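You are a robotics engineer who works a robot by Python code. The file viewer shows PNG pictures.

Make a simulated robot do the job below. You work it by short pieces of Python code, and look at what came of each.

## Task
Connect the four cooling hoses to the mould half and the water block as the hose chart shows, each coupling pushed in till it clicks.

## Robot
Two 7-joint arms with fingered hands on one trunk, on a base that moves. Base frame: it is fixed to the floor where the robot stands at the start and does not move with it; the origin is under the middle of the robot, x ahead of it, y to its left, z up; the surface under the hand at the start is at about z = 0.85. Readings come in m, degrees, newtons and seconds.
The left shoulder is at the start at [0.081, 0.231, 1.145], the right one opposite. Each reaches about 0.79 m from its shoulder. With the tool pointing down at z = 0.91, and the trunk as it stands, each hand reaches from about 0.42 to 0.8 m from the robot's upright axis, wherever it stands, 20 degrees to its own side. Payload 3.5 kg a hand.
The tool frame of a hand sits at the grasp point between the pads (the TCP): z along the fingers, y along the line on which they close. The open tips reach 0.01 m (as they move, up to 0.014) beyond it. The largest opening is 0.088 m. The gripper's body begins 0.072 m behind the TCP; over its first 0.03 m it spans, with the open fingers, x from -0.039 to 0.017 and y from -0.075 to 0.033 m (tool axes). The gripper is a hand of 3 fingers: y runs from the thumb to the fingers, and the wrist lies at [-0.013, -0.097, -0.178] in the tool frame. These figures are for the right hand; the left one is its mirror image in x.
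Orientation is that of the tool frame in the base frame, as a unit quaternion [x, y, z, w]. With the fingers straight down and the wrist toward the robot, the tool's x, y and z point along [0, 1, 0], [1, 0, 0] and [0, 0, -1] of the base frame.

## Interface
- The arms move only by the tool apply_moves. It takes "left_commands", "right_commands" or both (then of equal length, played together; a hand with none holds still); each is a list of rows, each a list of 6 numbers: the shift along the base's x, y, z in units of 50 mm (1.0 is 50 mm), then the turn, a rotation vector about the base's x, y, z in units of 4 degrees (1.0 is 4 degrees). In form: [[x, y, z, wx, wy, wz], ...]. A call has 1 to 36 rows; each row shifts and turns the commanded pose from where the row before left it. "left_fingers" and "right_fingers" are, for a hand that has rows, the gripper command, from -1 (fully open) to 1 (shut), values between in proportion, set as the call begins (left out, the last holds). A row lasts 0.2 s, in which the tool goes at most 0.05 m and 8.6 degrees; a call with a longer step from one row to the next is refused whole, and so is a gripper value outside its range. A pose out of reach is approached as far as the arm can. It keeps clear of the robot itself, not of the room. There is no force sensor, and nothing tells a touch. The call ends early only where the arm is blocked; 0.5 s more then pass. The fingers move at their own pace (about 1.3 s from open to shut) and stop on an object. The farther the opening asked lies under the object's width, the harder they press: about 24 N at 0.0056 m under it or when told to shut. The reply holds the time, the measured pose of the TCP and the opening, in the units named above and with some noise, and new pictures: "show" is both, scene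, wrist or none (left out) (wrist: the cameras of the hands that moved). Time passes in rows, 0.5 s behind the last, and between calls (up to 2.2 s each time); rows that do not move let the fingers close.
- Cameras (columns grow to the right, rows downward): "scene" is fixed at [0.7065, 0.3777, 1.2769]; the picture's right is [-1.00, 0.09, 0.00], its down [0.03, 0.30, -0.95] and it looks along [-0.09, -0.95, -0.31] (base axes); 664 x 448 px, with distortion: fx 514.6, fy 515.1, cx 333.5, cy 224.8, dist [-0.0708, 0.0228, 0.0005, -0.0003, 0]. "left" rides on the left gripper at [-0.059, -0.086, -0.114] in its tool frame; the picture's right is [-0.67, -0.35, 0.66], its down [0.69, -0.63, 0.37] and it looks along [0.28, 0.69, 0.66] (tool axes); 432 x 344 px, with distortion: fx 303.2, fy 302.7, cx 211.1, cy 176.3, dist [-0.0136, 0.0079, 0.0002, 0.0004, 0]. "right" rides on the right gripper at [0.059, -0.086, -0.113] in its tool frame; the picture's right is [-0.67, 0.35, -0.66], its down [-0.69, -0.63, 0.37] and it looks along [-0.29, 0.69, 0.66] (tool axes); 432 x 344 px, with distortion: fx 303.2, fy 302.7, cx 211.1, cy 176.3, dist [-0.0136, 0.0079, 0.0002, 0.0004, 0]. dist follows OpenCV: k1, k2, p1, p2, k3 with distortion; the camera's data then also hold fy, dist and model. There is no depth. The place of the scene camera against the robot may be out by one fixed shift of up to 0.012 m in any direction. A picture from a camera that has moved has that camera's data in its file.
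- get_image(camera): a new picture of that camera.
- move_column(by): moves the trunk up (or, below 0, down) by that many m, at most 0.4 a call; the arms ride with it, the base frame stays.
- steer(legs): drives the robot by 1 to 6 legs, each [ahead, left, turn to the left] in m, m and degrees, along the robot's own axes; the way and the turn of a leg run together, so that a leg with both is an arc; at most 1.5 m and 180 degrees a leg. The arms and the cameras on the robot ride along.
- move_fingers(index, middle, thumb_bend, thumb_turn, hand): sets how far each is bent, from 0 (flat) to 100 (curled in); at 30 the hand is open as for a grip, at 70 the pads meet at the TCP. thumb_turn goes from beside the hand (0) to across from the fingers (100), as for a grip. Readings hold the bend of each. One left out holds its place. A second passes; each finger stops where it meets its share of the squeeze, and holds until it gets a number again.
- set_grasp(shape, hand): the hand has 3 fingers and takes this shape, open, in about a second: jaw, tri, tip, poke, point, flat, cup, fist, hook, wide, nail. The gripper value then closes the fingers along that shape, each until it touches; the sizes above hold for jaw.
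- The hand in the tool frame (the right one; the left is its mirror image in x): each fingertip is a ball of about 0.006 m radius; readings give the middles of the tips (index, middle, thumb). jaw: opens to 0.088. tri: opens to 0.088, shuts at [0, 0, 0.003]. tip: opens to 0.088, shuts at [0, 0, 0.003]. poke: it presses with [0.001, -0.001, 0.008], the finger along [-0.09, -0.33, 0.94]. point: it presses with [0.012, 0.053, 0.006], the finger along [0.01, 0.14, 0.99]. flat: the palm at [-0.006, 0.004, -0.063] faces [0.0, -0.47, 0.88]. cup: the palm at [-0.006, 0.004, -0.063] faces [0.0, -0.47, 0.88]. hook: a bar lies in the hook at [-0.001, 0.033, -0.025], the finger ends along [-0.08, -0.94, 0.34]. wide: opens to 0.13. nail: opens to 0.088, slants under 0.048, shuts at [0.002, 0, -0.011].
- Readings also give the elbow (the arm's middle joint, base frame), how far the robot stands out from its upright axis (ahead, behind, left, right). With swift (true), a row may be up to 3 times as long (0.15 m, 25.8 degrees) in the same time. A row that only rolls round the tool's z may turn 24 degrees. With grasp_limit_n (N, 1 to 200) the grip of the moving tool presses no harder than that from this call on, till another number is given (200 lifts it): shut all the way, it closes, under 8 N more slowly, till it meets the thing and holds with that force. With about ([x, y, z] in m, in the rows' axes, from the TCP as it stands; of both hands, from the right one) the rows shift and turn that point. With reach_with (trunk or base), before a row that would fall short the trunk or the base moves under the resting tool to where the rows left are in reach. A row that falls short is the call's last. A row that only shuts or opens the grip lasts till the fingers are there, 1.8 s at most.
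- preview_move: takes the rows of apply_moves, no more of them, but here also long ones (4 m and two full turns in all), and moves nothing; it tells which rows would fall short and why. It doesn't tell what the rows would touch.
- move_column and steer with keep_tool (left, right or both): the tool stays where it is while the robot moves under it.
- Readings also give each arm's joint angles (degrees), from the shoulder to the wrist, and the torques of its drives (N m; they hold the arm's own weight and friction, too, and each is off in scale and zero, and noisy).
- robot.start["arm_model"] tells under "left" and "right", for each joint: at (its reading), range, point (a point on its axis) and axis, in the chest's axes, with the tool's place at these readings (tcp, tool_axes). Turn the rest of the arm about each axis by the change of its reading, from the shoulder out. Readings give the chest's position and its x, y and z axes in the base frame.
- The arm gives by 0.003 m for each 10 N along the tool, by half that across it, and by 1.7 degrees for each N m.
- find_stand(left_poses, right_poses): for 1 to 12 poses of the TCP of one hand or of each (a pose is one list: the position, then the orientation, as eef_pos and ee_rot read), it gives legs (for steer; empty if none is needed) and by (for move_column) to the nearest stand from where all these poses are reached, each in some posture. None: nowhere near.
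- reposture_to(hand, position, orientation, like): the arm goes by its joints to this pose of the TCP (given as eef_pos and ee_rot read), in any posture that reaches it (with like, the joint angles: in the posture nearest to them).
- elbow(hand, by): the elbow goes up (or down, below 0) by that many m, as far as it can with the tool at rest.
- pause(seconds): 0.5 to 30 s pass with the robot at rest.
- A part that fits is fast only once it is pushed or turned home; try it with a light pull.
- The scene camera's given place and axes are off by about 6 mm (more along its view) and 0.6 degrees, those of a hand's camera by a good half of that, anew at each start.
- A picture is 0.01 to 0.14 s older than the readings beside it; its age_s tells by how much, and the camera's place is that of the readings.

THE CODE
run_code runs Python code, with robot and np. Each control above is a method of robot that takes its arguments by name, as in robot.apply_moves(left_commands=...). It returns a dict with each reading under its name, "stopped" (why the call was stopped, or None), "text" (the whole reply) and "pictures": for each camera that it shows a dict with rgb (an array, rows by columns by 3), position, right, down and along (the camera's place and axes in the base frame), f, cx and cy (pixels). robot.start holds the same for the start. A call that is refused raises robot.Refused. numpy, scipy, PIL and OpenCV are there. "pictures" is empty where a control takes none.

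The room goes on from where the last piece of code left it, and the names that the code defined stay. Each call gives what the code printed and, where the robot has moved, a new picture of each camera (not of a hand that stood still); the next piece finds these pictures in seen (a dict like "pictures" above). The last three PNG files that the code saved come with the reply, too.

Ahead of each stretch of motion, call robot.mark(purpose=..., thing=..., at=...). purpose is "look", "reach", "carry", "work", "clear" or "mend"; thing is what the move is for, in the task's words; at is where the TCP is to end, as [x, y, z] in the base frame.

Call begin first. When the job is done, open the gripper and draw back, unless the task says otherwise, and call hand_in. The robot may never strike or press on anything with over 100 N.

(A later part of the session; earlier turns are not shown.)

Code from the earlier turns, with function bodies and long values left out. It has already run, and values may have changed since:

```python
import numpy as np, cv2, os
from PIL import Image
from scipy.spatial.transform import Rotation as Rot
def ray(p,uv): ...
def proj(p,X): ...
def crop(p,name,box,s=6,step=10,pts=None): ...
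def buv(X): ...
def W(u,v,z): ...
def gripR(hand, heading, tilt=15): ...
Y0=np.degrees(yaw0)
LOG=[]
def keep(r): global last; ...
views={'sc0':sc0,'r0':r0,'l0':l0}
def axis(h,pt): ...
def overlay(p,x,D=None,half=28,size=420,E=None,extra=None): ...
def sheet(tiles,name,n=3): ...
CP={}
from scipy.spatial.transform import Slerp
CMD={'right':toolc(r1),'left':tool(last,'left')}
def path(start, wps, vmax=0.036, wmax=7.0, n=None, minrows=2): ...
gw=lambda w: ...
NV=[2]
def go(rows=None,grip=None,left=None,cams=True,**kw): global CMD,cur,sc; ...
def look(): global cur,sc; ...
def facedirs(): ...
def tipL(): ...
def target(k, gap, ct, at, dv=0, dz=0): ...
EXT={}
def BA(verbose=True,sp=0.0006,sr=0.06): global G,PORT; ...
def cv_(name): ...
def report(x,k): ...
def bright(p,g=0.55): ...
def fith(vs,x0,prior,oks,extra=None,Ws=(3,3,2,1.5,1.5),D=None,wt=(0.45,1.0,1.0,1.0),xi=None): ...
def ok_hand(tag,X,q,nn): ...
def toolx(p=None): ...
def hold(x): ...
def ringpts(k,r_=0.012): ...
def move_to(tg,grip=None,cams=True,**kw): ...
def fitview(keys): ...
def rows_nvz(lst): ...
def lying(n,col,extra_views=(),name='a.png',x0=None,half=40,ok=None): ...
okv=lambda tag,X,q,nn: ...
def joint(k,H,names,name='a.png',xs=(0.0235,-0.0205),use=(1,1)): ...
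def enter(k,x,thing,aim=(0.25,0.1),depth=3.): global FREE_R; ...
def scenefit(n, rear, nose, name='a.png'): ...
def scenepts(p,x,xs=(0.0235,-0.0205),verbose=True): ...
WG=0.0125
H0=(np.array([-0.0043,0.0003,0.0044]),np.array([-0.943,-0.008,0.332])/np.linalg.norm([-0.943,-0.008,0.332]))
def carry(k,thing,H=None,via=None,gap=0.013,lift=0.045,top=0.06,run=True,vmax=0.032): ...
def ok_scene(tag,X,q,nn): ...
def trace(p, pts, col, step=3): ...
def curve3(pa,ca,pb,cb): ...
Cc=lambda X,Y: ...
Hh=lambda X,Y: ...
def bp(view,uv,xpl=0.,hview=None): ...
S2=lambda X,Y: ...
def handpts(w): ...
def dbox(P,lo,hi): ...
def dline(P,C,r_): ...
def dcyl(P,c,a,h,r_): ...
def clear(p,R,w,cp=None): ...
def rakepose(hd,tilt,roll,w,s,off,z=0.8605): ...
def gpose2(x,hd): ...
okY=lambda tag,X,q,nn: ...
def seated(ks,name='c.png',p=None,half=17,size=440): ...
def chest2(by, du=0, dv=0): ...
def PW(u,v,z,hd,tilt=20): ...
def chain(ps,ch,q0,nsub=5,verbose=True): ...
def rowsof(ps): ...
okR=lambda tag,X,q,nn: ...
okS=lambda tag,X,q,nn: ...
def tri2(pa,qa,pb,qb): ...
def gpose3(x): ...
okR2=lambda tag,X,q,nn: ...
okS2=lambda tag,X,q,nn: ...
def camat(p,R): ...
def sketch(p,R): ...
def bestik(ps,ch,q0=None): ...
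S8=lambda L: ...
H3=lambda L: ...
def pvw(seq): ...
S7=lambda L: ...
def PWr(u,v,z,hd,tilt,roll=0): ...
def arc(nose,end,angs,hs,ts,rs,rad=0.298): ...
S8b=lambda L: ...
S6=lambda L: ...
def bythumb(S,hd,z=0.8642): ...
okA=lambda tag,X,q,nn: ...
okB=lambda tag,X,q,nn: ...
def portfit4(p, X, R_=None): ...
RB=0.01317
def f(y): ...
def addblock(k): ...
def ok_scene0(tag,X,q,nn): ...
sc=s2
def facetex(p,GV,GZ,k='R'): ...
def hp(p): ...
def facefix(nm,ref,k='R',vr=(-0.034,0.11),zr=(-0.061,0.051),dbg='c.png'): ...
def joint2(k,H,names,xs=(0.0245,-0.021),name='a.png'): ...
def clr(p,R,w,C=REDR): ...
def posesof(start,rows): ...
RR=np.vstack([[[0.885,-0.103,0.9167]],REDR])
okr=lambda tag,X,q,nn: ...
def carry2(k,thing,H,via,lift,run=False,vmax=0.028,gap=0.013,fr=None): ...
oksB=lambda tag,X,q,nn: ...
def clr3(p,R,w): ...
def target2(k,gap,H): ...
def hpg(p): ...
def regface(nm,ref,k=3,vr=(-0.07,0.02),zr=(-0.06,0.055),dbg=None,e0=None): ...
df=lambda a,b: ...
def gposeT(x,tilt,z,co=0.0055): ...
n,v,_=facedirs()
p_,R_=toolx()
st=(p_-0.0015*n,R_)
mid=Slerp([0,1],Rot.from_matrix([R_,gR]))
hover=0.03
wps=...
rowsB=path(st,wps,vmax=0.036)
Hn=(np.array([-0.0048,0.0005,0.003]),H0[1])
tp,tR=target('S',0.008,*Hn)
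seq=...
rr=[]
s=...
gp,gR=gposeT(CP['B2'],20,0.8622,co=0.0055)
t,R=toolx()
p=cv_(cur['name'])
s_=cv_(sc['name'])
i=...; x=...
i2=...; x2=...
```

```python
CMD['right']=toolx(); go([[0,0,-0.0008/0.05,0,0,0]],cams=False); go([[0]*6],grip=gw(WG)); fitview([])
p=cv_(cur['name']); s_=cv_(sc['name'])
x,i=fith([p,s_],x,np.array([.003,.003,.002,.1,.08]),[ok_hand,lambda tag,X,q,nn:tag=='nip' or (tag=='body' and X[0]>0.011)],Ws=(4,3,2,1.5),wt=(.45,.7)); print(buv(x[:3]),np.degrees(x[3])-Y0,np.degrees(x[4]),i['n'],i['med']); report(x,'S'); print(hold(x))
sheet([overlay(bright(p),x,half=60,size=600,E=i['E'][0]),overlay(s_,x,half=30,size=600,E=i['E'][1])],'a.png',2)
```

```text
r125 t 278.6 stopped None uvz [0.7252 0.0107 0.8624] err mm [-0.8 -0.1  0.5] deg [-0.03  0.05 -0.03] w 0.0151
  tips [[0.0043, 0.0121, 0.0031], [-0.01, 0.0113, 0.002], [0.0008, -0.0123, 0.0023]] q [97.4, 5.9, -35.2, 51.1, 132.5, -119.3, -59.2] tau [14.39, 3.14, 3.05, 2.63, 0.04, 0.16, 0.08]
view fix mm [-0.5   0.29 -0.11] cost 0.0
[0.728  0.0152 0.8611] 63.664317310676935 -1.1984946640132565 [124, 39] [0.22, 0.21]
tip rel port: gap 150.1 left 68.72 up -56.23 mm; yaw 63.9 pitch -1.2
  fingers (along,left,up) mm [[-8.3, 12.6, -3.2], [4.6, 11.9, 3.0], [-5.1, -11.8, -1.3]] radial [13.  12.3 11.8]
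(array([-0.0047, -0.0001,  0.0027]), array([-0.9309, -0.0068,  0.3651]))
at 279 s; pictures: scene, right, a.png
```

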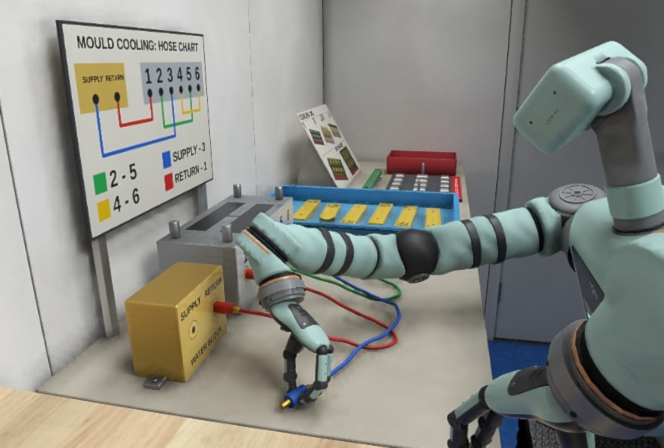

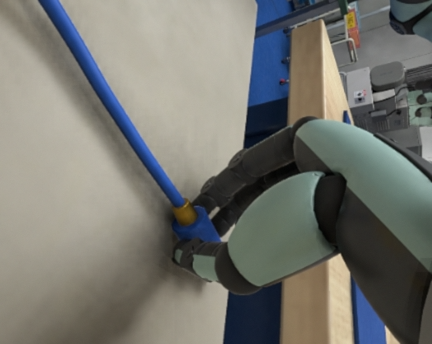

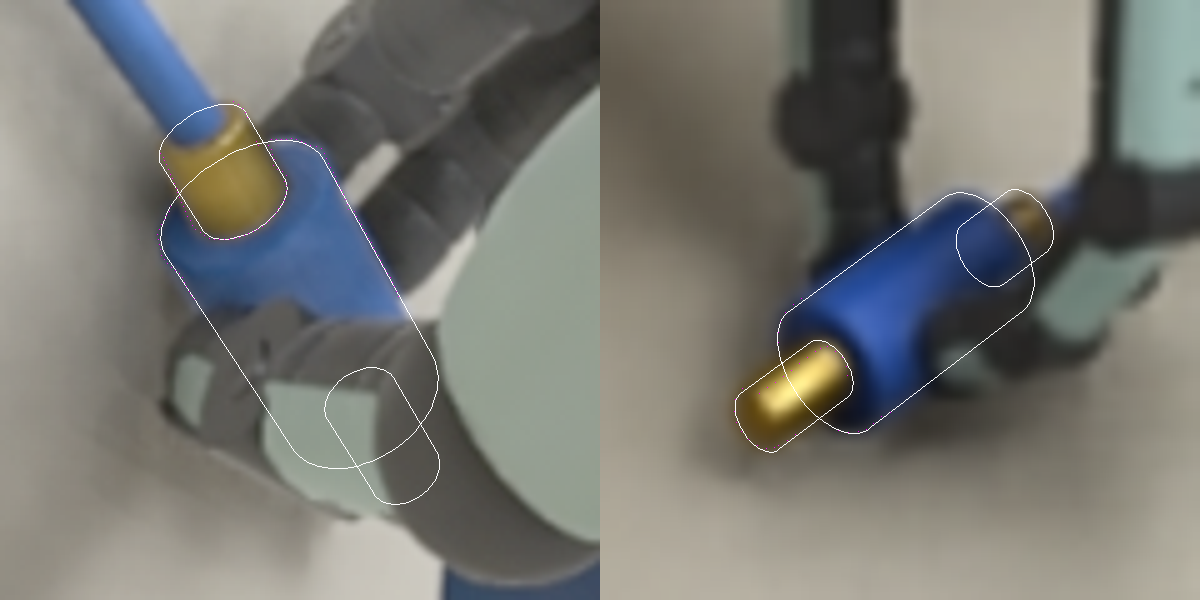

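```python
H=hold(x); n,v,_=facedirs(); st=toolx(); CMD['right']=st; tp,tR=target('S',0.012,*H); mid=Slerp([0,1],Rot.from_matrix([st[1],tR]))
wps=[(st[0]+[0,0,0.028],mid(0.06).as_matrix()),(W(0.772,-0.012,0.925),mid(0.55).as_matrix()),(tp-0.026*n+[0,0,0.004],tR)]
rows=path(st,wps,vmax=0.022,wmax=6.); rows+=path(wps[-1],[(tp-0.013*n,tR)],n=1,minrows=1)+rows_nvz([(8,0,0),(5,0,0)])
pv=robot.preview_move(right_commands=rows+rows_nvz([(38,0,0)]))['text'].split('\n')[0]; print(len(rows),pv)
for q_,Rq in posesof(st,rows):
    c=clear(q_,Rq,0.016); print(buv(q_),'red',clr(q_,Rq,0.016,RR),'|',c['block'],c['pin'],c['table'])
```

```text
16 every row is in reach
[0.7255 0.0105 0.8698] red 37 cam | 77 flange 148 cam 7 index
[0.7255 0.0105 0.8871] red 55 cam | 88 flange 151 cam 25 index
[0.7276 0.0095 0.8989] red 69 cam | 100 flange 158 flange 36 index
[0.7348 0.0058 0.9088] red 69 thumb | 106 flange 155 flange 46 index
[0.7453 0.0005 0.9166] red 66 thumb | 106 flange 151 flange 54 index
[ 0.7573 -0.0053  0.9221] red 63 thumb | 104 flange 146 flange 60 index
[ 0.7687 -0.0106  0.9248] red 60 thumb | 102 flange 142 flange 62 index
[ 0.7783 -0.0146  0.925 ] red 57 thumb | 98 thumb 140 flange 62 index
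[ 0.788  -0.0183  0.9248] red 55 thumb | 90 thumb 138 flange 62 index
[ 0.7979 -0.0219  0.9244] red 53 thumb | 79 middle 138 flange 62 index
[ 0.808  -0.0253  0.9234] red 52 thumb | 67 middle 137 flange 61 index
[ 0.8157 -0.0277  0.9221] red 50 thumb | 58 middle 136 flange 60 index
[ 0.8188 -0.0287  0.9215] red 49 thumb | 55 middle 136 flange 59 index
[ 0.8318 -0.0287  0.9175] red 46 thumb | 42 middle 125 flange 55 index
[ 0.8398 -0.0288  0.9175] red 45 thumb | 34 middle 120 flange 55 index
[ 0.8448 -0.0288  0.9175] red 44 thumb | 29 middle 116 flange 55 index
at 279 s; pictures: scene
```

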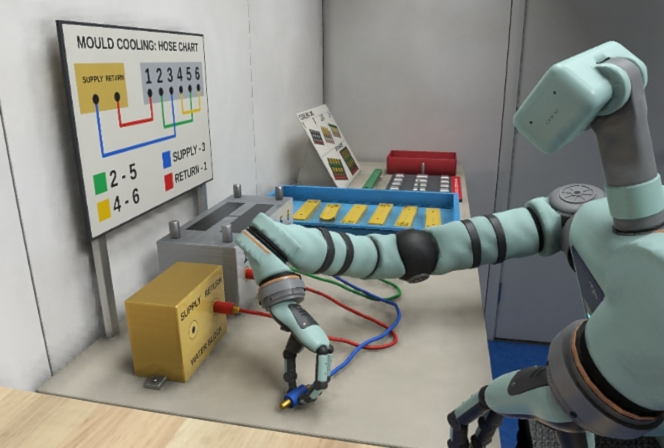

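```python
def holepx(p,k,r=3.2):
    q=proj(p,PORT[k])[0]; lum=p['rgb'].astype(float)[...,:2].mean(2)
    for it in range(3):
        yy,xx=np.mgrid[int(q[1])-6:int(q[1])+8,int(q[0])-6:int(q[0])+8]; d=np.hypot((xx-q[0])*1.35,(yy-q[1])); bg=np.median(lum[yy,xx][(d>4.2)&(d<5.5)])
        w=np.clip(bg*0.85-lum[yy,xx],0,None)*(d<4.5); q=np.array([(w*xx).sum(),(w*yy).sum()])/w.sum()
    return q
for nm in ('sc125','sc122','sc106','sc50'):
    p=cv_(nm); print(nm,'S',holepx(p,'S')-proj(p,PORT['S'])[0])
for nm in ('sc50','sc40','sc10'):
    p=cv_(nm); print(nm,'R',holepx(p,'R')-proj(p,PORT['R'])[0])
print(buv(PORT['S']),buv(PORT['R']))
for nm in ('r103','r104','r105','r97','r98'):
    try:
        o=portfit4(cv_(nm),PORT['S'],RB); print(nm,o[0],np.round(o[1]*1e3,2),o[3],round(o[4],3))
    except Exception as e: print(nm,'none')
sheet([overlay(cv_('sc125'),np.r_[PORT['S']-n*0.06,np.radians(facedirs()[2]),0],half=45,size=700,extra=ringpts('S',RB))],'a.png',1)
```

```text
sc125 S [-0.0324  0.0068]
sc122 S [-0.0378 -0.0043]
sc106 S [-0.0337 -0.0087]
sc50 S [-0.0283 -0.1016]
sc50 R [-0.0221  0.0191]
sc40 R [0.0029 0.0563]
sc10 R [0.0004 0.0296]
[ 0.8901 -0.0291  0.9167] [ 0.8898 -0.1029  0.9167]
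r103 [304.3968 318.6104] [ 0.26 -0.49] 120 0.043
r104 [347.5837 326.378 ] [-0.58 -0.89] 101 0.037
r105 [346.7975 326.2722] [-0.63 -0.91] 101 0.038
r97 none
r98 none
at 279 s; pictures: a.png
```

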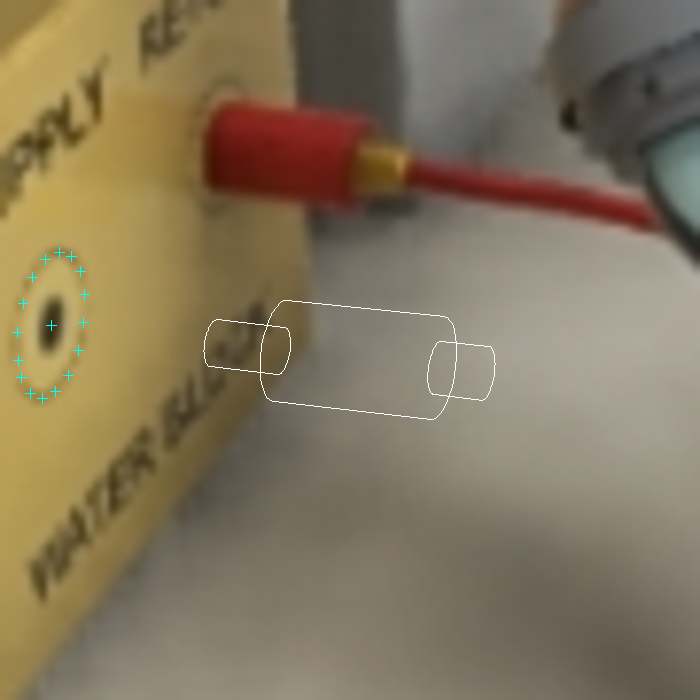

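```python
robot.mark(purpose='carry',thing='blue hose coupling',at=list(map(float,tp))); go(rows)
fitview([])
try:
    addblock('S'); fitview(['S'])
except Exception as e: print('no ring',e)
for it in range(2):
    x=joint('S',H,[cur['name']],xs=(0.0245,-0.0205)); H=hold(x)
scenepts(cv_(sc['name']),x,(0.0245,-0.0205))
p=cv_(cur['name']); sheet([overlay(bright(p),x,half=90,size=900,extra=ringpts('S',RB))],'b.png',1)
```

```text
r126 t 282.3 stopped None uvz [ 0.8441 -0.0291  0.9156] err mm [-0.7 -0.3 -1.9] deg [ 0.01 -0.06  0.09] w 0.0144
  tips [[0.004, 0.0116, 0.003], [-0.0106, 0.0115, 0.003], [-0.0008, -0.0143, 0.0027]] q [99.4, 16.3, -37.3, 61.0, 93.9, -87.7, -17.0] tau [15.87, 3.96, 4.45, 2.6, 0.03, 0.41, 0.1]
view fix mm [-0.37  0.39  0.29] cost 0.0
port S [230.4356 284.1728] [ 0.53 -0.82] 46 0.024
view fix mm [0.41 0.56 0.18] cost 1.6
[119, 19] [0.16, 0.19] [0.2 0.6]
tip rel port: gap 11.1 left -0.91 up -2.02 mm; yaw 0.2 pitch 0.4
  fingers (along,left,up) mm [[-9.6, 12.4, -3.1], [4.0, 12.3, 2.2], [-5.1, -13.5, -1.1]] radial [12.8 12.5 13.6]
  hold (array([-0.0052, -0.0007,  0.0035]), array([-0.9328, -0.0048,  0.3605]))
[119, 19] [0.16, 0.11] [0.1 0.5]
tip rel port: gap 11.2 left -0.97 up -1.96 mm; yaw 0.2 pitch 0.3
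  fingers (along,left,up) mm [[-9.5, 12.4, -3.2], [4.1, 12.4, 2.1], [-5.0, -13.4, -1.2]] radial [12.8 12.6 13.5]
  hold (array([-0.0052, -0.0008,  0.0034]), array([-0.9326, -0.0044,  0.361 ]))
   scene pt b 0.0245 [203.12 331.3 ] off 0.02 width px 5.18
   scene pt b -0.0205 [232.89 334.86] off 0.14 width px 6.03
at 282 s; pictures: scene, right, a.png, b.png
```

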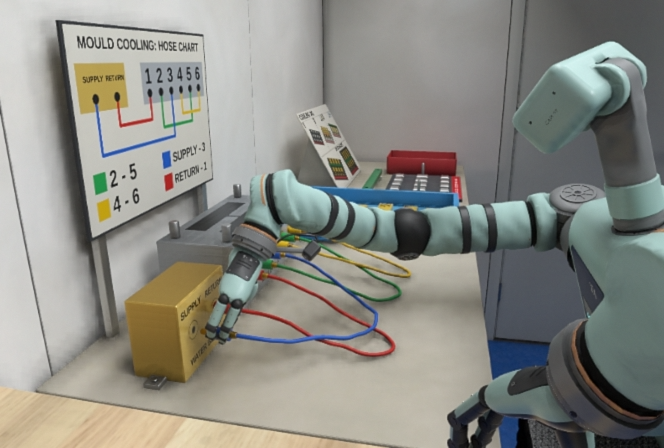

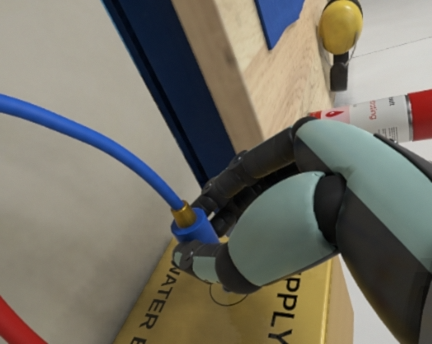

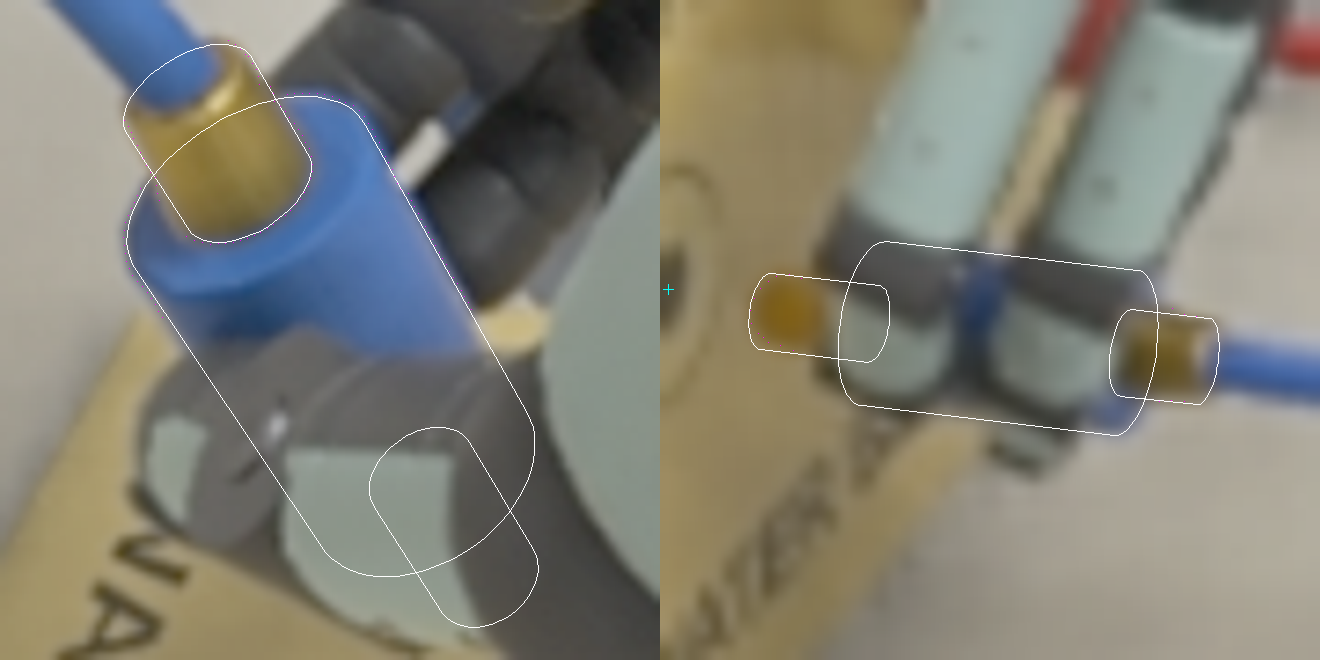

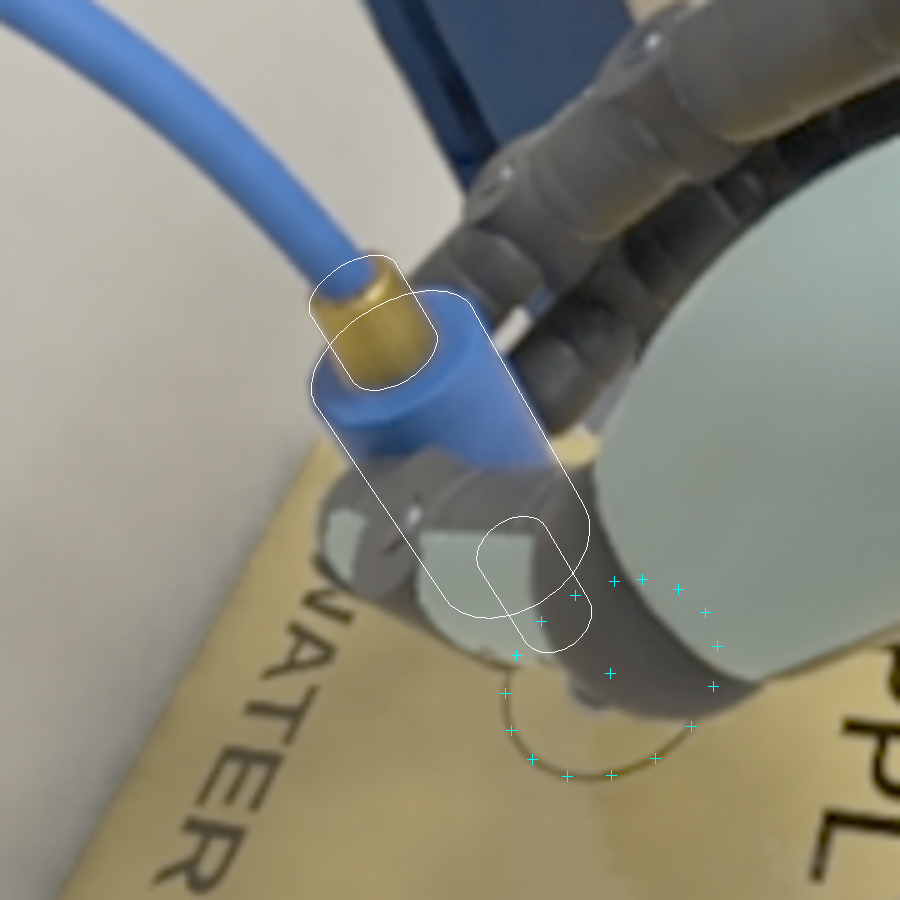

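```python
prev=cur['name']; CMD['right']=toolx()
go(rows_nvz([(2.5,1.1,2.0),(3.5,0,0),(2.2,0,0)])); fitview([])
try:
    addblock('S'); fitview(['S'])
except Exception as e: print('no ring',e)
facefix(cur['name'],prev,k='S',vr=(-0.06,0.036),dbg='c.png')
for it in range(2):
    x=joint('S',H,[cur['name']],xs=(0.0245,-0.0205)); H=hold(x)
scenepts(cv_(sc['name']),x,(0.0245,-0.0205))
p=cv_(cur['name']); sheet([overlay(bright(p),x,half=90,size=900,extra=ringpts('S',RB))],'b.png',1)
```

```text
moving right 29
  moving right 30
  moving right 22
  moving right 37
r127 t 283.3 stopped None uvz [ 0.8533 -0.0286  0.9183] err mm [ 0.2 -0.5  0.4] deg [-0.01  0.04 -0.02] w 0.0143
  tips [[0.005, 0.0114, 0.0033], [-0.0095, 0.012, 0.0028], [-0.0008, -0.0143, 0.0027]] q [100.8, 15.2, -36.7, 57.0, 94.2, -87.2, -19.6] tau [15.93, 4.13, 4.15, 2.64, 0.04, 0.39, 0.09]
view fix mm [0.17 0.08 0.28] cost 0.0
port S [220.4067 276.3248] [-0.27 -0.47] 36 0.025
view fix mm [ 0.45 -0.06  0.32] cost 0.2
face fix mm [ 0.37 -0.2   0.4 ] [-0.031  0.033 -0.024] port px shift [0.   0.07] n 5642 cost 88.8 -> 77.2
[117, 14] [0.18, 0.38] [0.2 0.5]
tip rel port: gap 2.4 left 1.65 up 0.06 mm; yaw 2.8 pitch 2.2
  fingers (along,left,up) mm [[-9.5, 11.9, -1.9], [4.0, 11.9, 3.3], [-5.3, -14.0, 0.6]] radial [12.  12.4 14. ]
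  hold (array([-0.0047, -0.0006,  0.0049]), array([-0.9428,  0.0405,  0.3307]))
[117, 14] [0.17, 0.35] [0.2 0.5]
tip rel port: gap 2.5 left 1.63 up 0.10 mm; yaw 2.8 pitch 2.2
  fingers (along,left,up) mm [[-9.5, 11.9, -2.0], [4.1, 11.9, 3.3], [-5.3, -14.0, 0.6]] radial [12.  12.4 14. ]
  hold (array([-0.0047, -0.0006,  0.0048]), array([-0.943 ,  0.0408,  0.3302]))
   scene pt b 0.0245 [196.53 330.28] off 0.02 width px 4.87
   scene pt b -0.0205 [226.84 333.95] off 0.04 width px 5.85
at 286 s; pictures: scene, right, c.png, a.png, b.png
```

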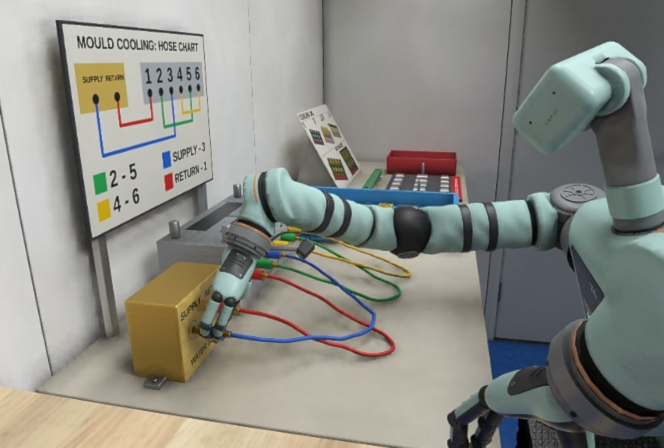

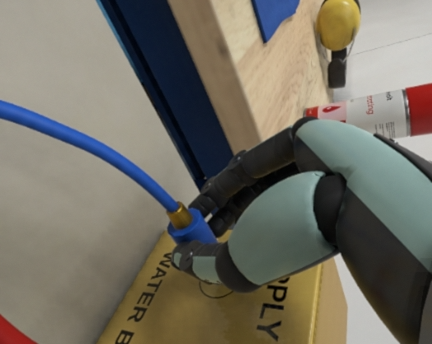

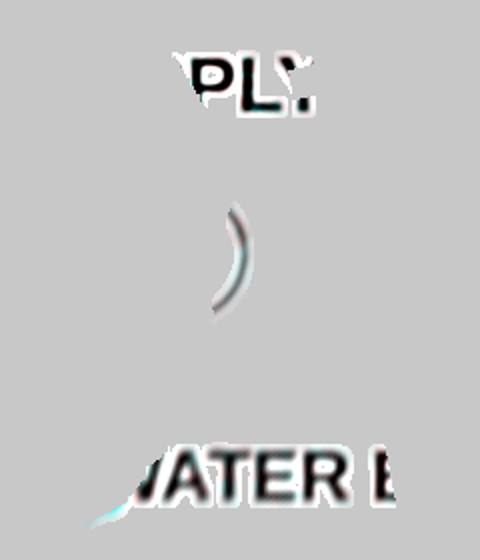

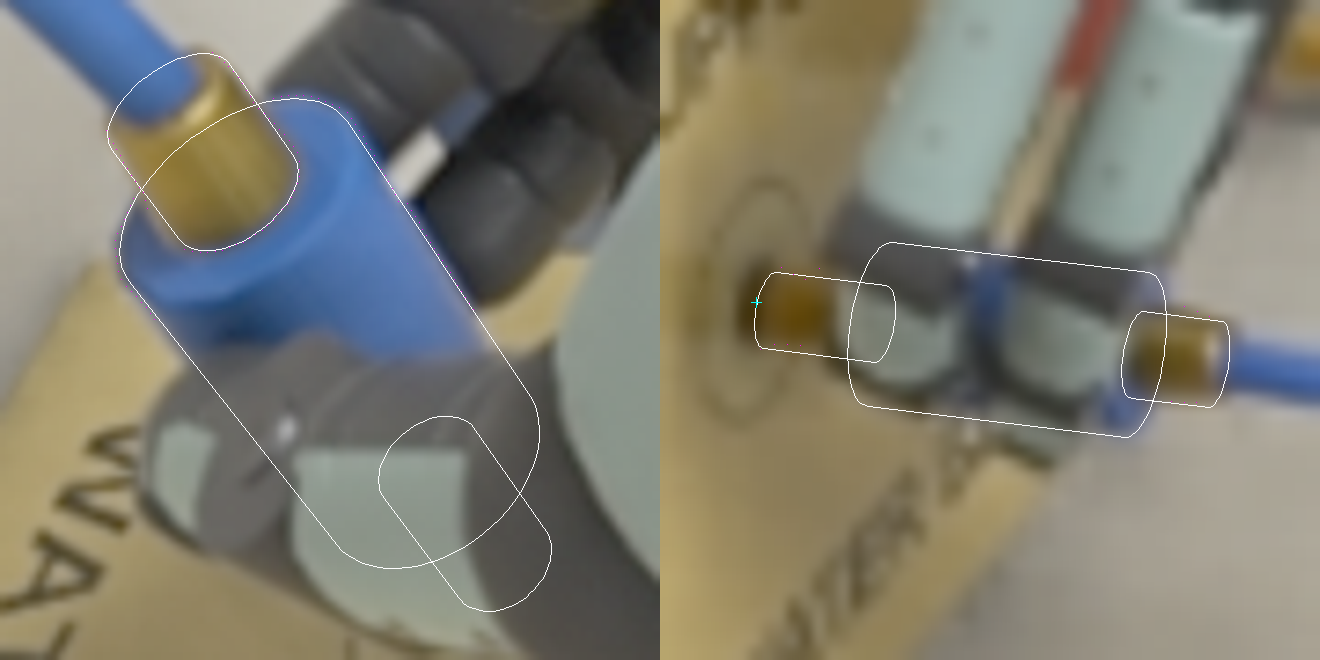

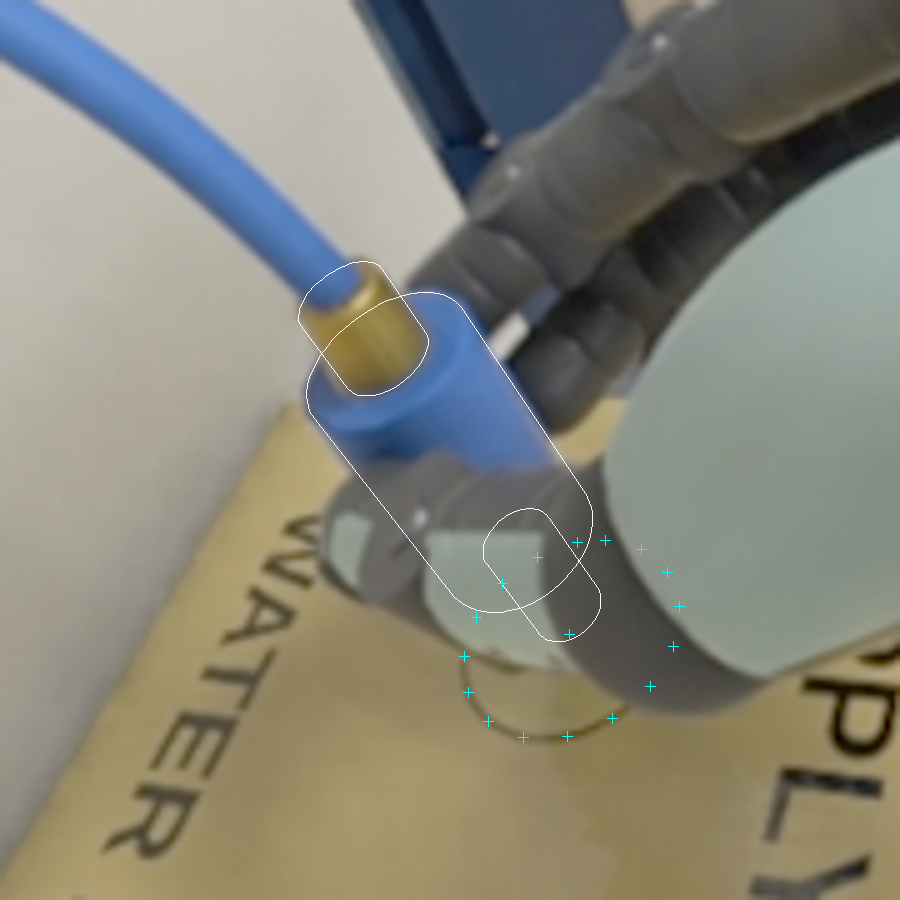

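```python
ep=EXT[cur['name']].copy()
def quicklook():
    global cur,sc
    k_=NV[0]; NV[0]+=1; out=[]
    for cam,pre in (('scene','sc'),('right','r')):
        p=dict(robot.get_image(camera=cam)['pictures'][cam]); p['cam']=cam; p['name']='%s%d'%(pre,k_)
        for q in ['position','right','down','along']: p[q]=np.array(p[q])
        views[p['name']]=p; out.append(p)
    sc,cur=out; cur['r']=LOG[-1]
old=cur; quicklook()
for q in ['position','right','down','along']: cur[q]=old[q]
EXT[cur['name']]=ep
x=joint('S',H,[cur['name']],name=None,xs=(0.0245,-0.0205))
d=(x[:3]+axis(x[3],x[4])*tipL()-PORT['S'])*1e3; Hx=hold(x)
good=abs(d@v)<3.5 and abs(d[2])<3 and -5<d@n<0.5 and abs(np.degrees(x[4]))<7 and abs(np.degrees(x[3])-facedirs()[2])<7
xb4=x; vb4=(cur['name'],sc['name'])
if good:
    H=Hx; enter('S',x,'blue hose coupling at SUPPLY',aim=(0.0,0.1),depth=4.2)
    fitview([]); facefix(cur['name'],'r127',k='S',vr=(-0.06,0.036),dbg=None)
    x=joint('S',H,[cur['name']],xs=(0.0215,-0.0205))
sheet([overlay(bright(cv_(vb4[0])),xb4,half=45,size=600),overlay(bright(cv_(vb4[1]),.7),xb4,half=26,size=600,extra=[PORT['S']])],'b.png',2)
```

```text
[111, 17] [0.27, 0.64] [0.1 0.2]
tip rel port: gap 1.3 left 1.82 up 0.73 mm; yaw 2.9 pitch 7.5
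  fingers (along,left,up) mm [[-10.7, 11.8, 1.0], [3.3, 11.9, 5.0], [-6.3, -14.1, 3.2]] radial [11.9 12.9 14.4]
  hold (array([-0.0052, -0.0005,  0.0072]), array([-0.9695,  0.0422,  0.2416]))
at 289 s; pictures: b.png
```

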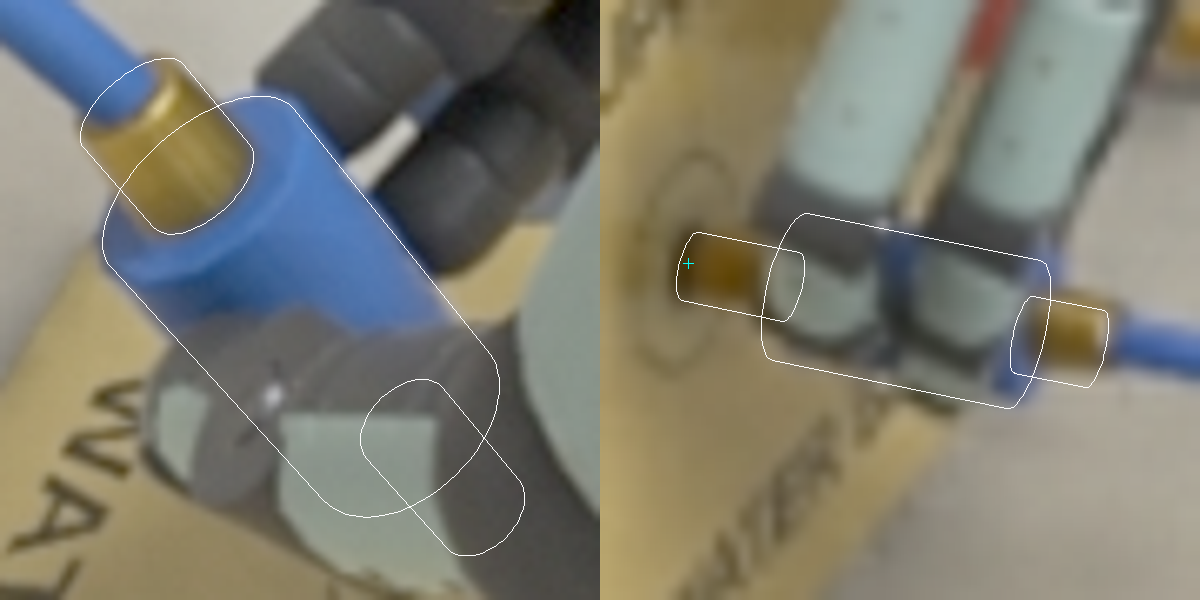

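```python
old=cur; Hl=hold(xb4); quicklook()
for q in ['position','right','down','along']: cur[q]=old[q]
EXT[cur['name']]=ep
rgb=cur['rgb'].astype(int); held=((rgb[222:236,178:200,2]-rgb[222:236,178:200,0])>35).mean(); print('blue share',held)
if held>0.5:
    x=joint('S',Hl,[cur['name']],name=None,xs=(0.0245,-0.0205))
    d=(x[:3]+axis(x[3],x[4])*tipL()-PORT['S'])*1e3; xb4=x
    good=abs(d@v)<4 and abs(d[2])<4 and -5<d@n<1 and abs(np.degrees(x[4]))<13 and abs(np.degrees(x[3])-facedirs()[2])<11
    vb4=(cur['name'],sc['name'])
    if good:
        H=hold(x); enter('S',x,'blue hose coupling at SUPPLY',aim=(0.0,0.1),depth=4.2)
    sheet([overlay(bright(cv_(vb4[0])),xb4,half=45,size=600),overlay(bright(cv_(vb4[1]),.7),xb4,half=26,size=600,extra=[PORT['S']])],'b.png',2)
Image.fromarray(cur['rgb']).resize((864,688),Image.LANCZOS).save('a.png'); crop(sc,'c.png',(150,270,330,420),5)
```

```text
blue share 0.0
at 291 s; pictures: a.png, c.png
```

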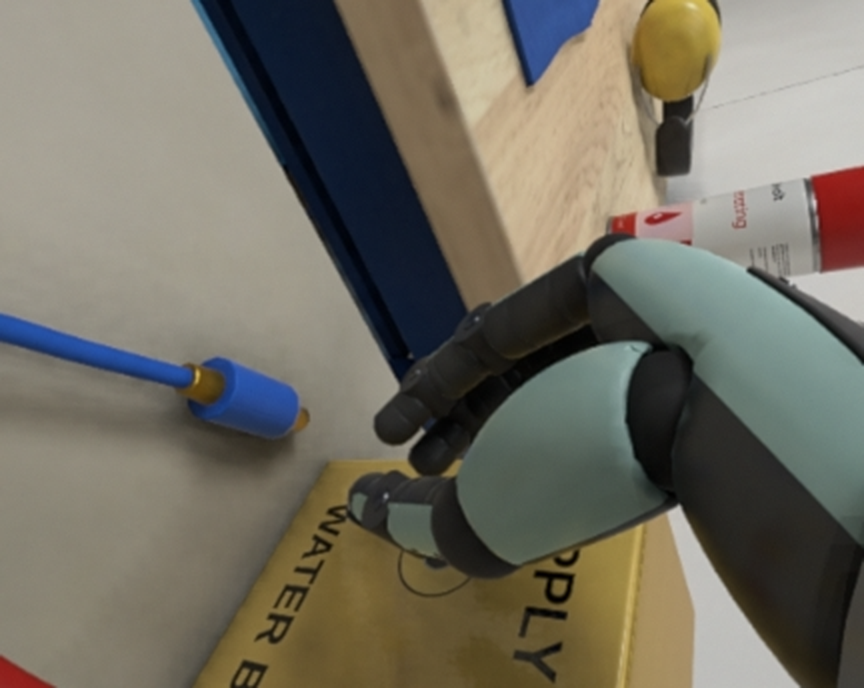

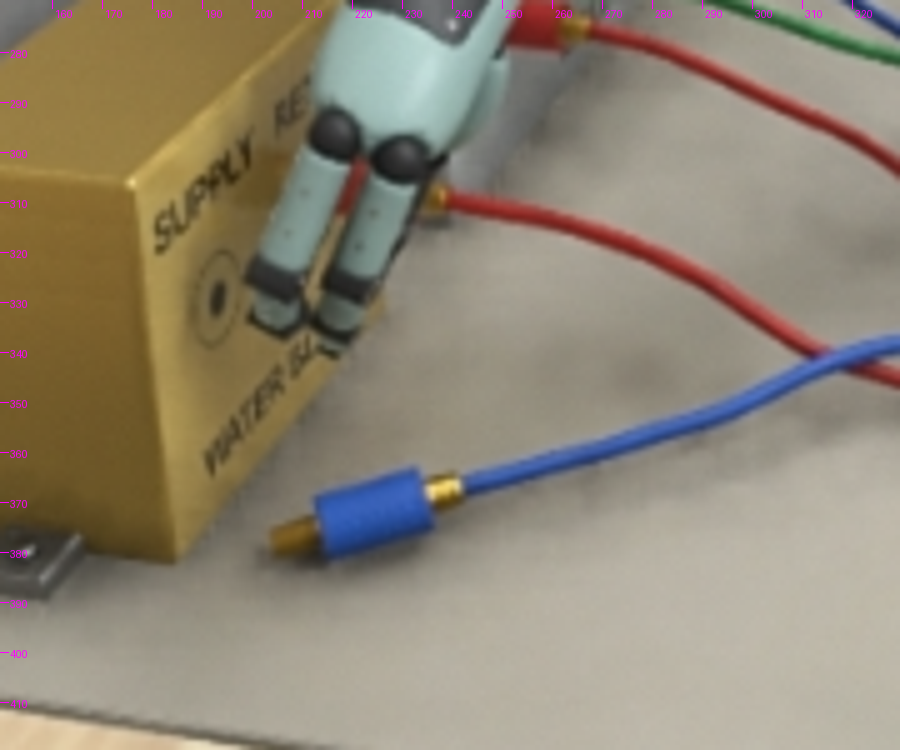

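```python
look(); EXT[cur['name']]=ep
x0,x=scenefit('B2',(235,368),(213,375),'b.png'); CP['B2']=x
p=cv_(cur['name']); s_=cv_(sc['name'])
x,i=fith([p,s_],x,np.array([.004,.004,.002,.1,.04]),[lambda tag,X,q,nn:tag!='rim',lambda tag,X,q,nn:tag!='rim'],Ws=(4,3,2,1.5),wt=(.5,.7)); print(buv(x[:3]),np.degrees(x[3])-Y0,np.degrees(x[4]),i['n'],i['med']); CP['B2']=x
sheet([overlay(bright(p),x,half=50,size=600,E=i['E'][0]),overlay(s_,x,half=26,size=600,E=i['E'][1])],'a.png',2)
print('step done',buv(toolx(views['r127'])[0]-toolx(views['r126'])[0])*1e3,'asked (8.2,1.1,2.0)')
print('step done',buv(toolx(views['r115'])[0]-toolx(views['r113'])[0])*1e3,'asked (1.4,2.86,1.95)')
print('step done',buv(toolx(views['r116'])[0]-toolx(views['r115'])[0])*1e3,'asked (5.5,0.66,-0.53)')
print('step done',buv(toolx(views['r98'])[0]-toolx(views['r97'])[0])*1e3)
st=toolx()
for tl in (20,15):
    gp,gR=gposeT(x,tl,0.8618); c=clear(gp,gR,0.030); print(tl,c['block'],c['pin'],clr(gp,gR,0.03,RR))
    print(robot.preview_move(right_commands=path(st,[(gp+[0,0,0.03],gR),(gp,gR)]))['text'][:500])
```

```text
r130 t 283.3 stopped None uvz [ 0.8533 -0.0286  0.9184] err mm [ 0.3 -0.4  0.5] deg [-0.01  0.04 -0.05] w 0.0143
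  tips [[0.005, 0.0114, 0.0033], [-0.0095, 0.012, 0.0028], [-0.0008, -0.0143, 0.0027]] q [100.8, 15.2, -36.7, 57.0, 94.2, -87.2, -19.6] tau [15.93, 4.13, 4.15, 2.64, 0.04, 0.39, 0.09]
B2 picked [ 0.8431 -0.0182  0.8608] 43.9 fit [ 0.8428 -0.0162  0.8608] 40.4 [91] [0.17]
[ 0.8417 -0.0147  0.8619] 40.62857466733853 -0.5521776133800113 [100, 87] [0.46, 0.15]
step done [8.736  1.0913 2.6256] asked (8.2,1.1,2.0)
step done [1.9575 3.1766 1.6318] asked (1.4,2.86,1.95)
step done [ 4.2881  1.2954 -0.4149] asked (5.5,0.66,-0.53)
step done [ 7.5407 -0.2709 -0.543 ]
20 2 flange 75 flange 31 flange
right hand would fall short: row 7 (row 7: the arm is stretched; short by 0.009 m and 1.0 degrees; the last pose is in reach with the trunk moved by -0.05 m; with reach_with the robot looks for a place from which the rows are in reach)
right fingertips at the last pose, as now bent (base frame): [[0.786, -0.257, 0.857], [0.798, -0.251, 0.862], [0.799, -0.277, 0.86]]
15 -5 flange 79 flange 35 flange
right hand would fall short: row 6, 7 (row 6: the arm is stretched; short by 0.008 m and 7.0 degrees; the last pose is in reach with the trunk moved by -0.1 m; with reach_with the robot looks for a place from which the rows are in reach)
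right fingertips at the last pose, as now bent (base frame): [[0.786, -0.257, 0.858], [0.798, -0.251, 0.861], [0.799, -0.277, 0.86]]
at 291 s; pictures: scene, b.png, a.png
```

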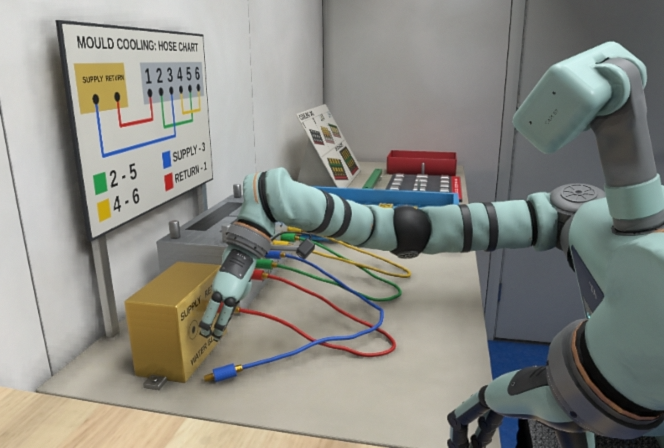

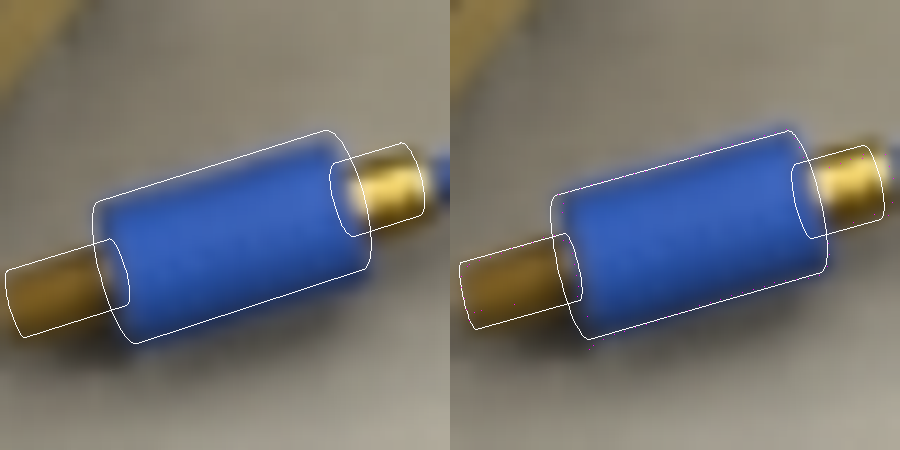

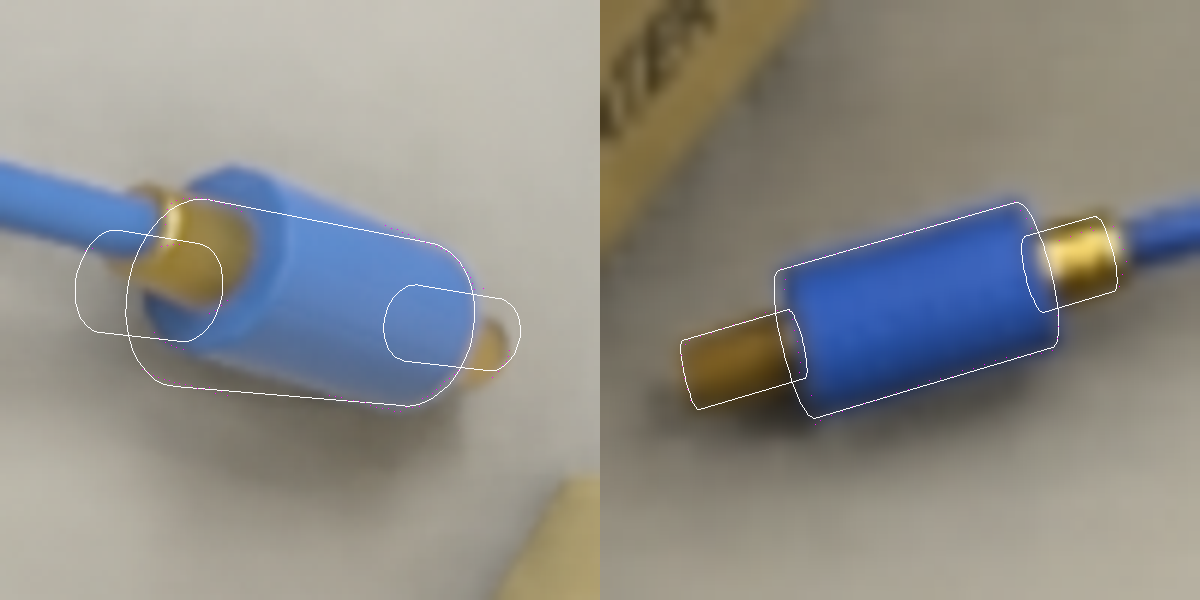

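```python
def tri_(pa,qa,pb,qb):
    (o1,d1),(o2,d2)=ray(pa,qa),ray(pb,qb); d1=d1/np.linalg.norm(d1); d2=d2/np.linalg.norm(d2); t_=np.linalg.lstsq(np.c_[d1,-d2],o2-o1,rcond=None)[0]; A,B=o1+t_[0]*d1,o2+t_[1]*d2; return (A+B)/2,np.linalg.norm(A-B)
A,ea=tri_(p,(95.5,188.5),s_,(241.5,366.8)); B,eb=tri_(p,(149.5,210),s_,(204.5,377.5)); print(buv(A),ea,buv(B),eb,np.linalg.norm(A-B))
d=(B-A)/np.linalg.norm(B-A); x0=np.r_[(A+B)/2-0.002*d,np.arctan2(d[1],d[0]),np.arcsin(d[2])]
x,i=fith([p,s_],x0,np.array([.004,.004,.003,.1,.1]),[lambda tag,X,q,nn:tag!='rim',lambda tag,X,q,nn:tag!='rim'],Ws=(4,3,2,1.5),wt=(.5,.7)); print(buv(x[:3]),np.degrees(x[3])-Y0,np.degrees(x[4]),i['n'],i['med']); CP['B2']=x
sheet([overlay(bright(p),x,half=50,size=600,E=i['E'][0]),overlay(s_,x,half=26,size=600,E=i['E'][1])],'a.png',2)
```

```text
[ 0.8204 -0.0263  0.8667] 0.001575701942612047 [0.8641 0.001  0.8607] 4.006188716126506e-05 0.05190924467896803
[ 0.841  -0.0135  0.863 ] 33.59327021094212 -6.631744492362946 [202, 87] [0.16, 0.13]
at 291 s; pictures: a.png
```

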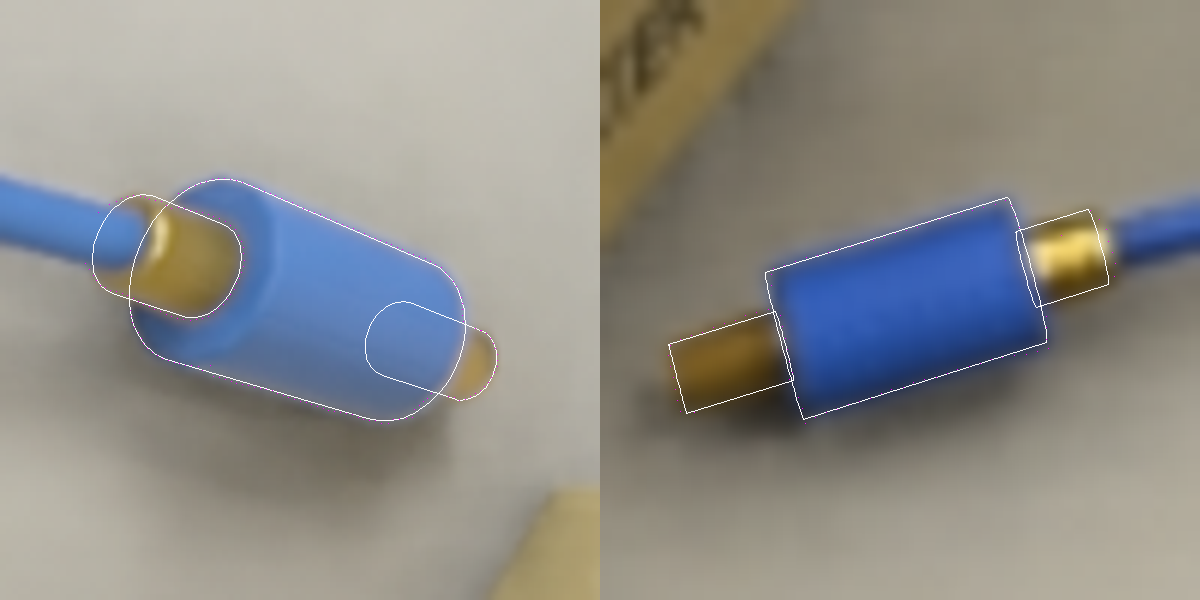

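```python
xb=CP['B2']; st=toolx(); ab=axis(xb[3],xb[4])
def gripfor(x,rel,roll,dh=0.,hz=0.0022,hx=-0.0052):
    R=gripR('right',np.degrees(x[3])+dh,rel+np.degrees(x[4])); R=Rot.from_rotvec(-np.radians(roll)*axis(x[3],x[4])).as_matrix()@R
    return x[:3]-R@np.array([hx,0,hz]),R
for rel,roll,dh in [(24,0,0),(24,4,0),(24,7,0),(24,4,-3),(26,4,-3),(22,6,-3),(24,8,-3)]:
    gp,gR=gripfor(xb,rel,roll,dh); c=clear(gp,gR,0.028); tz=(np.array([[0.005,0.02,0.003],[-0.009,0.02,0.003],[0,-0.0205,0.002]])@gR.T+gp)[:,2]
    print(rel,roll,dh,buv(gp),'z axis',buv(gR[:,2]),c['block'],'tips z',np.round(tz,4),robot.preview_move(right_commands=path(st,[(gp+[0,0,0.03],gR),(gp,gR)]))['text'].split('\n')[0][:110])
```

```text
24 0 0 [ 0.8363 -0.0166  0.8636] z axis [ 0.2487  0.1652 -0.9544] 6 flange tips z [0.8592 0.8634 0.8617] right hand would fall short: row 6 (row 6: the arm is stretched; short by 0.006 m and 1.0 degrees; the last po
24 4 0 [ 0.8363 -0.0166  0.8636] z axis [ 0.2841  0.1122 -0.9522] 11 flange tips z [0.8578 0.862  0.8631] every row is in reach
24 7 0 [ 0.8363 -0.0166  0.8636] z axis [ 0.3109  0.0729 -0.9476] 15 flange tips z [0.8568 0.861  0.8642] every row is in reach
24 4 -3 [ 0.8361 -0.0164  0.8636] z axis [ 0.2925  0.0991 -0.9511] 14 flange tips z [0.8578 0.862  0.8631] every row is in reach
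26 4 -3 [ 0.8361 -0.0164  0.8634] z axis [ 0.3205  0.1168 -0.94  ] 17 flange tips z [0.8575 0.8622 0.8629] every row is in reach
22 6 -3 [ 0.8361 -0.0164  0.8637] z axis [ 0.2823  0.0546 -0.9578] 14 flange tips z [0.8574 0.8612 0.8639] right hand would fall short: row 6 (row 6: the arm is stretched; short by 0.007 m and 1.0 degrees; the last po
24 8 -3 [ 0.8361 -0.0164  0.8635] z axis [ 0.3283  0.0468 -0.9434] 20 flange tips z [0.8564 0.8607 0.8645] every row is in reach
at 291 s; pictures: scene
```

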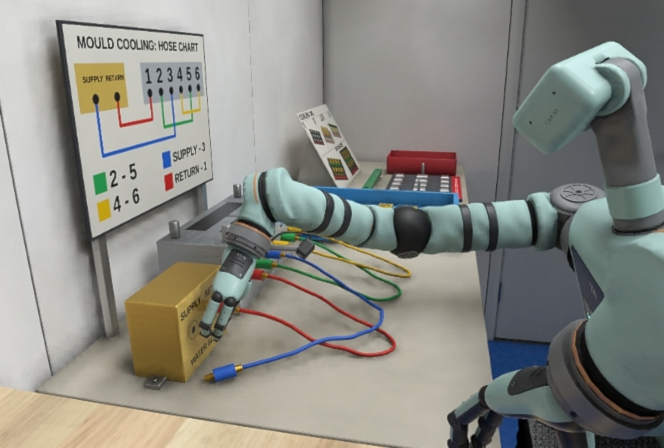

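```python
sh=W(0.31,-0.37,1.0)
for rel,roll,dh in [(26,5,-4),(26,6,-6),(27,5,-6)]:
    gp,gR=gripfor(xb,rel,roll,dh,hz=0.0024); wr=gp+gR@np.array([-0.013,-0.097,-0.178]); dr=(wr-sh)/np.linalg.norm(wr-sh); c=clear(gp,gR,0.028)
    tz=(np.array([[0.005,0.02,0.003],[-0.009,0.02,0.003],[0,-0.0205,0.002]])@gR.T+gp)[:,2]
    res=[robot.preview_move(right_commands=path(st,[(gp+[0,0,0.03],gR),(gp+m*dr,gR)]))['text'].startswith('every') for m in (0.004,0.008,0.014)]
    print(rel,roll,dh,'wrist',buv(wr),round(np.linalg.norm(wr-sh),4),c['block'],np.round(tz,4),res)
for nm in ('r124','r127'):
    t,R=toolx(views[nm]); print(nm,np.linalg.norm(t+R@np.array([-0.013,-0.097,-0.178])-sh),views[nm]['r']['right_joint angles'][3])
nm_,Hp=handpts(0.016); t,R=toolx(); Pw=Hp[:,:3]@R.T+t; im=Image.fromarray(sc['rgb']).crop((170,150,350,360)).resize((900,1050),Image.LANCZOS)
from PIL import ImageDraw
dr_=ImageDraw.Draw(im); s_=cv_(sc['name'])
for q_,P_,r_ in zip(proj(s_,Pw),Pw,Hp[:,3]):
    rr_=r_*514/((P_-s_['position'])@s_['along'])*5; c_=(q_+.5-[170,150])*5; dr_.ellipse([c_[0]-rr_,c_[1]-rr_,c_[0]+rr_,c_[1]+rr_],outline=(255,0,255))
im.save('a.png')
```

```text
26 5 -4 wrist [ 0.8358 -0.111   1.0432] 0.5877 20 flange [0.8573 0.862  0.8634] [True, True, True]
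26 6 -6 wrist [ 0.8304 -0.1085  1.0444] 0.5841 23 flange [0.8569 0.8617 0.8638] [True, True, True]
27 5 -6 wrist [ 0.8294 -0.1126  1.0421] 0.5812 23 flange [0.8571 0.8621 0.8633] [True, True, True]
r124 0.5654704986489586 50.9
r127 0.5554630775348471 57.0
at 291 s; pictures: scene, a.png
```

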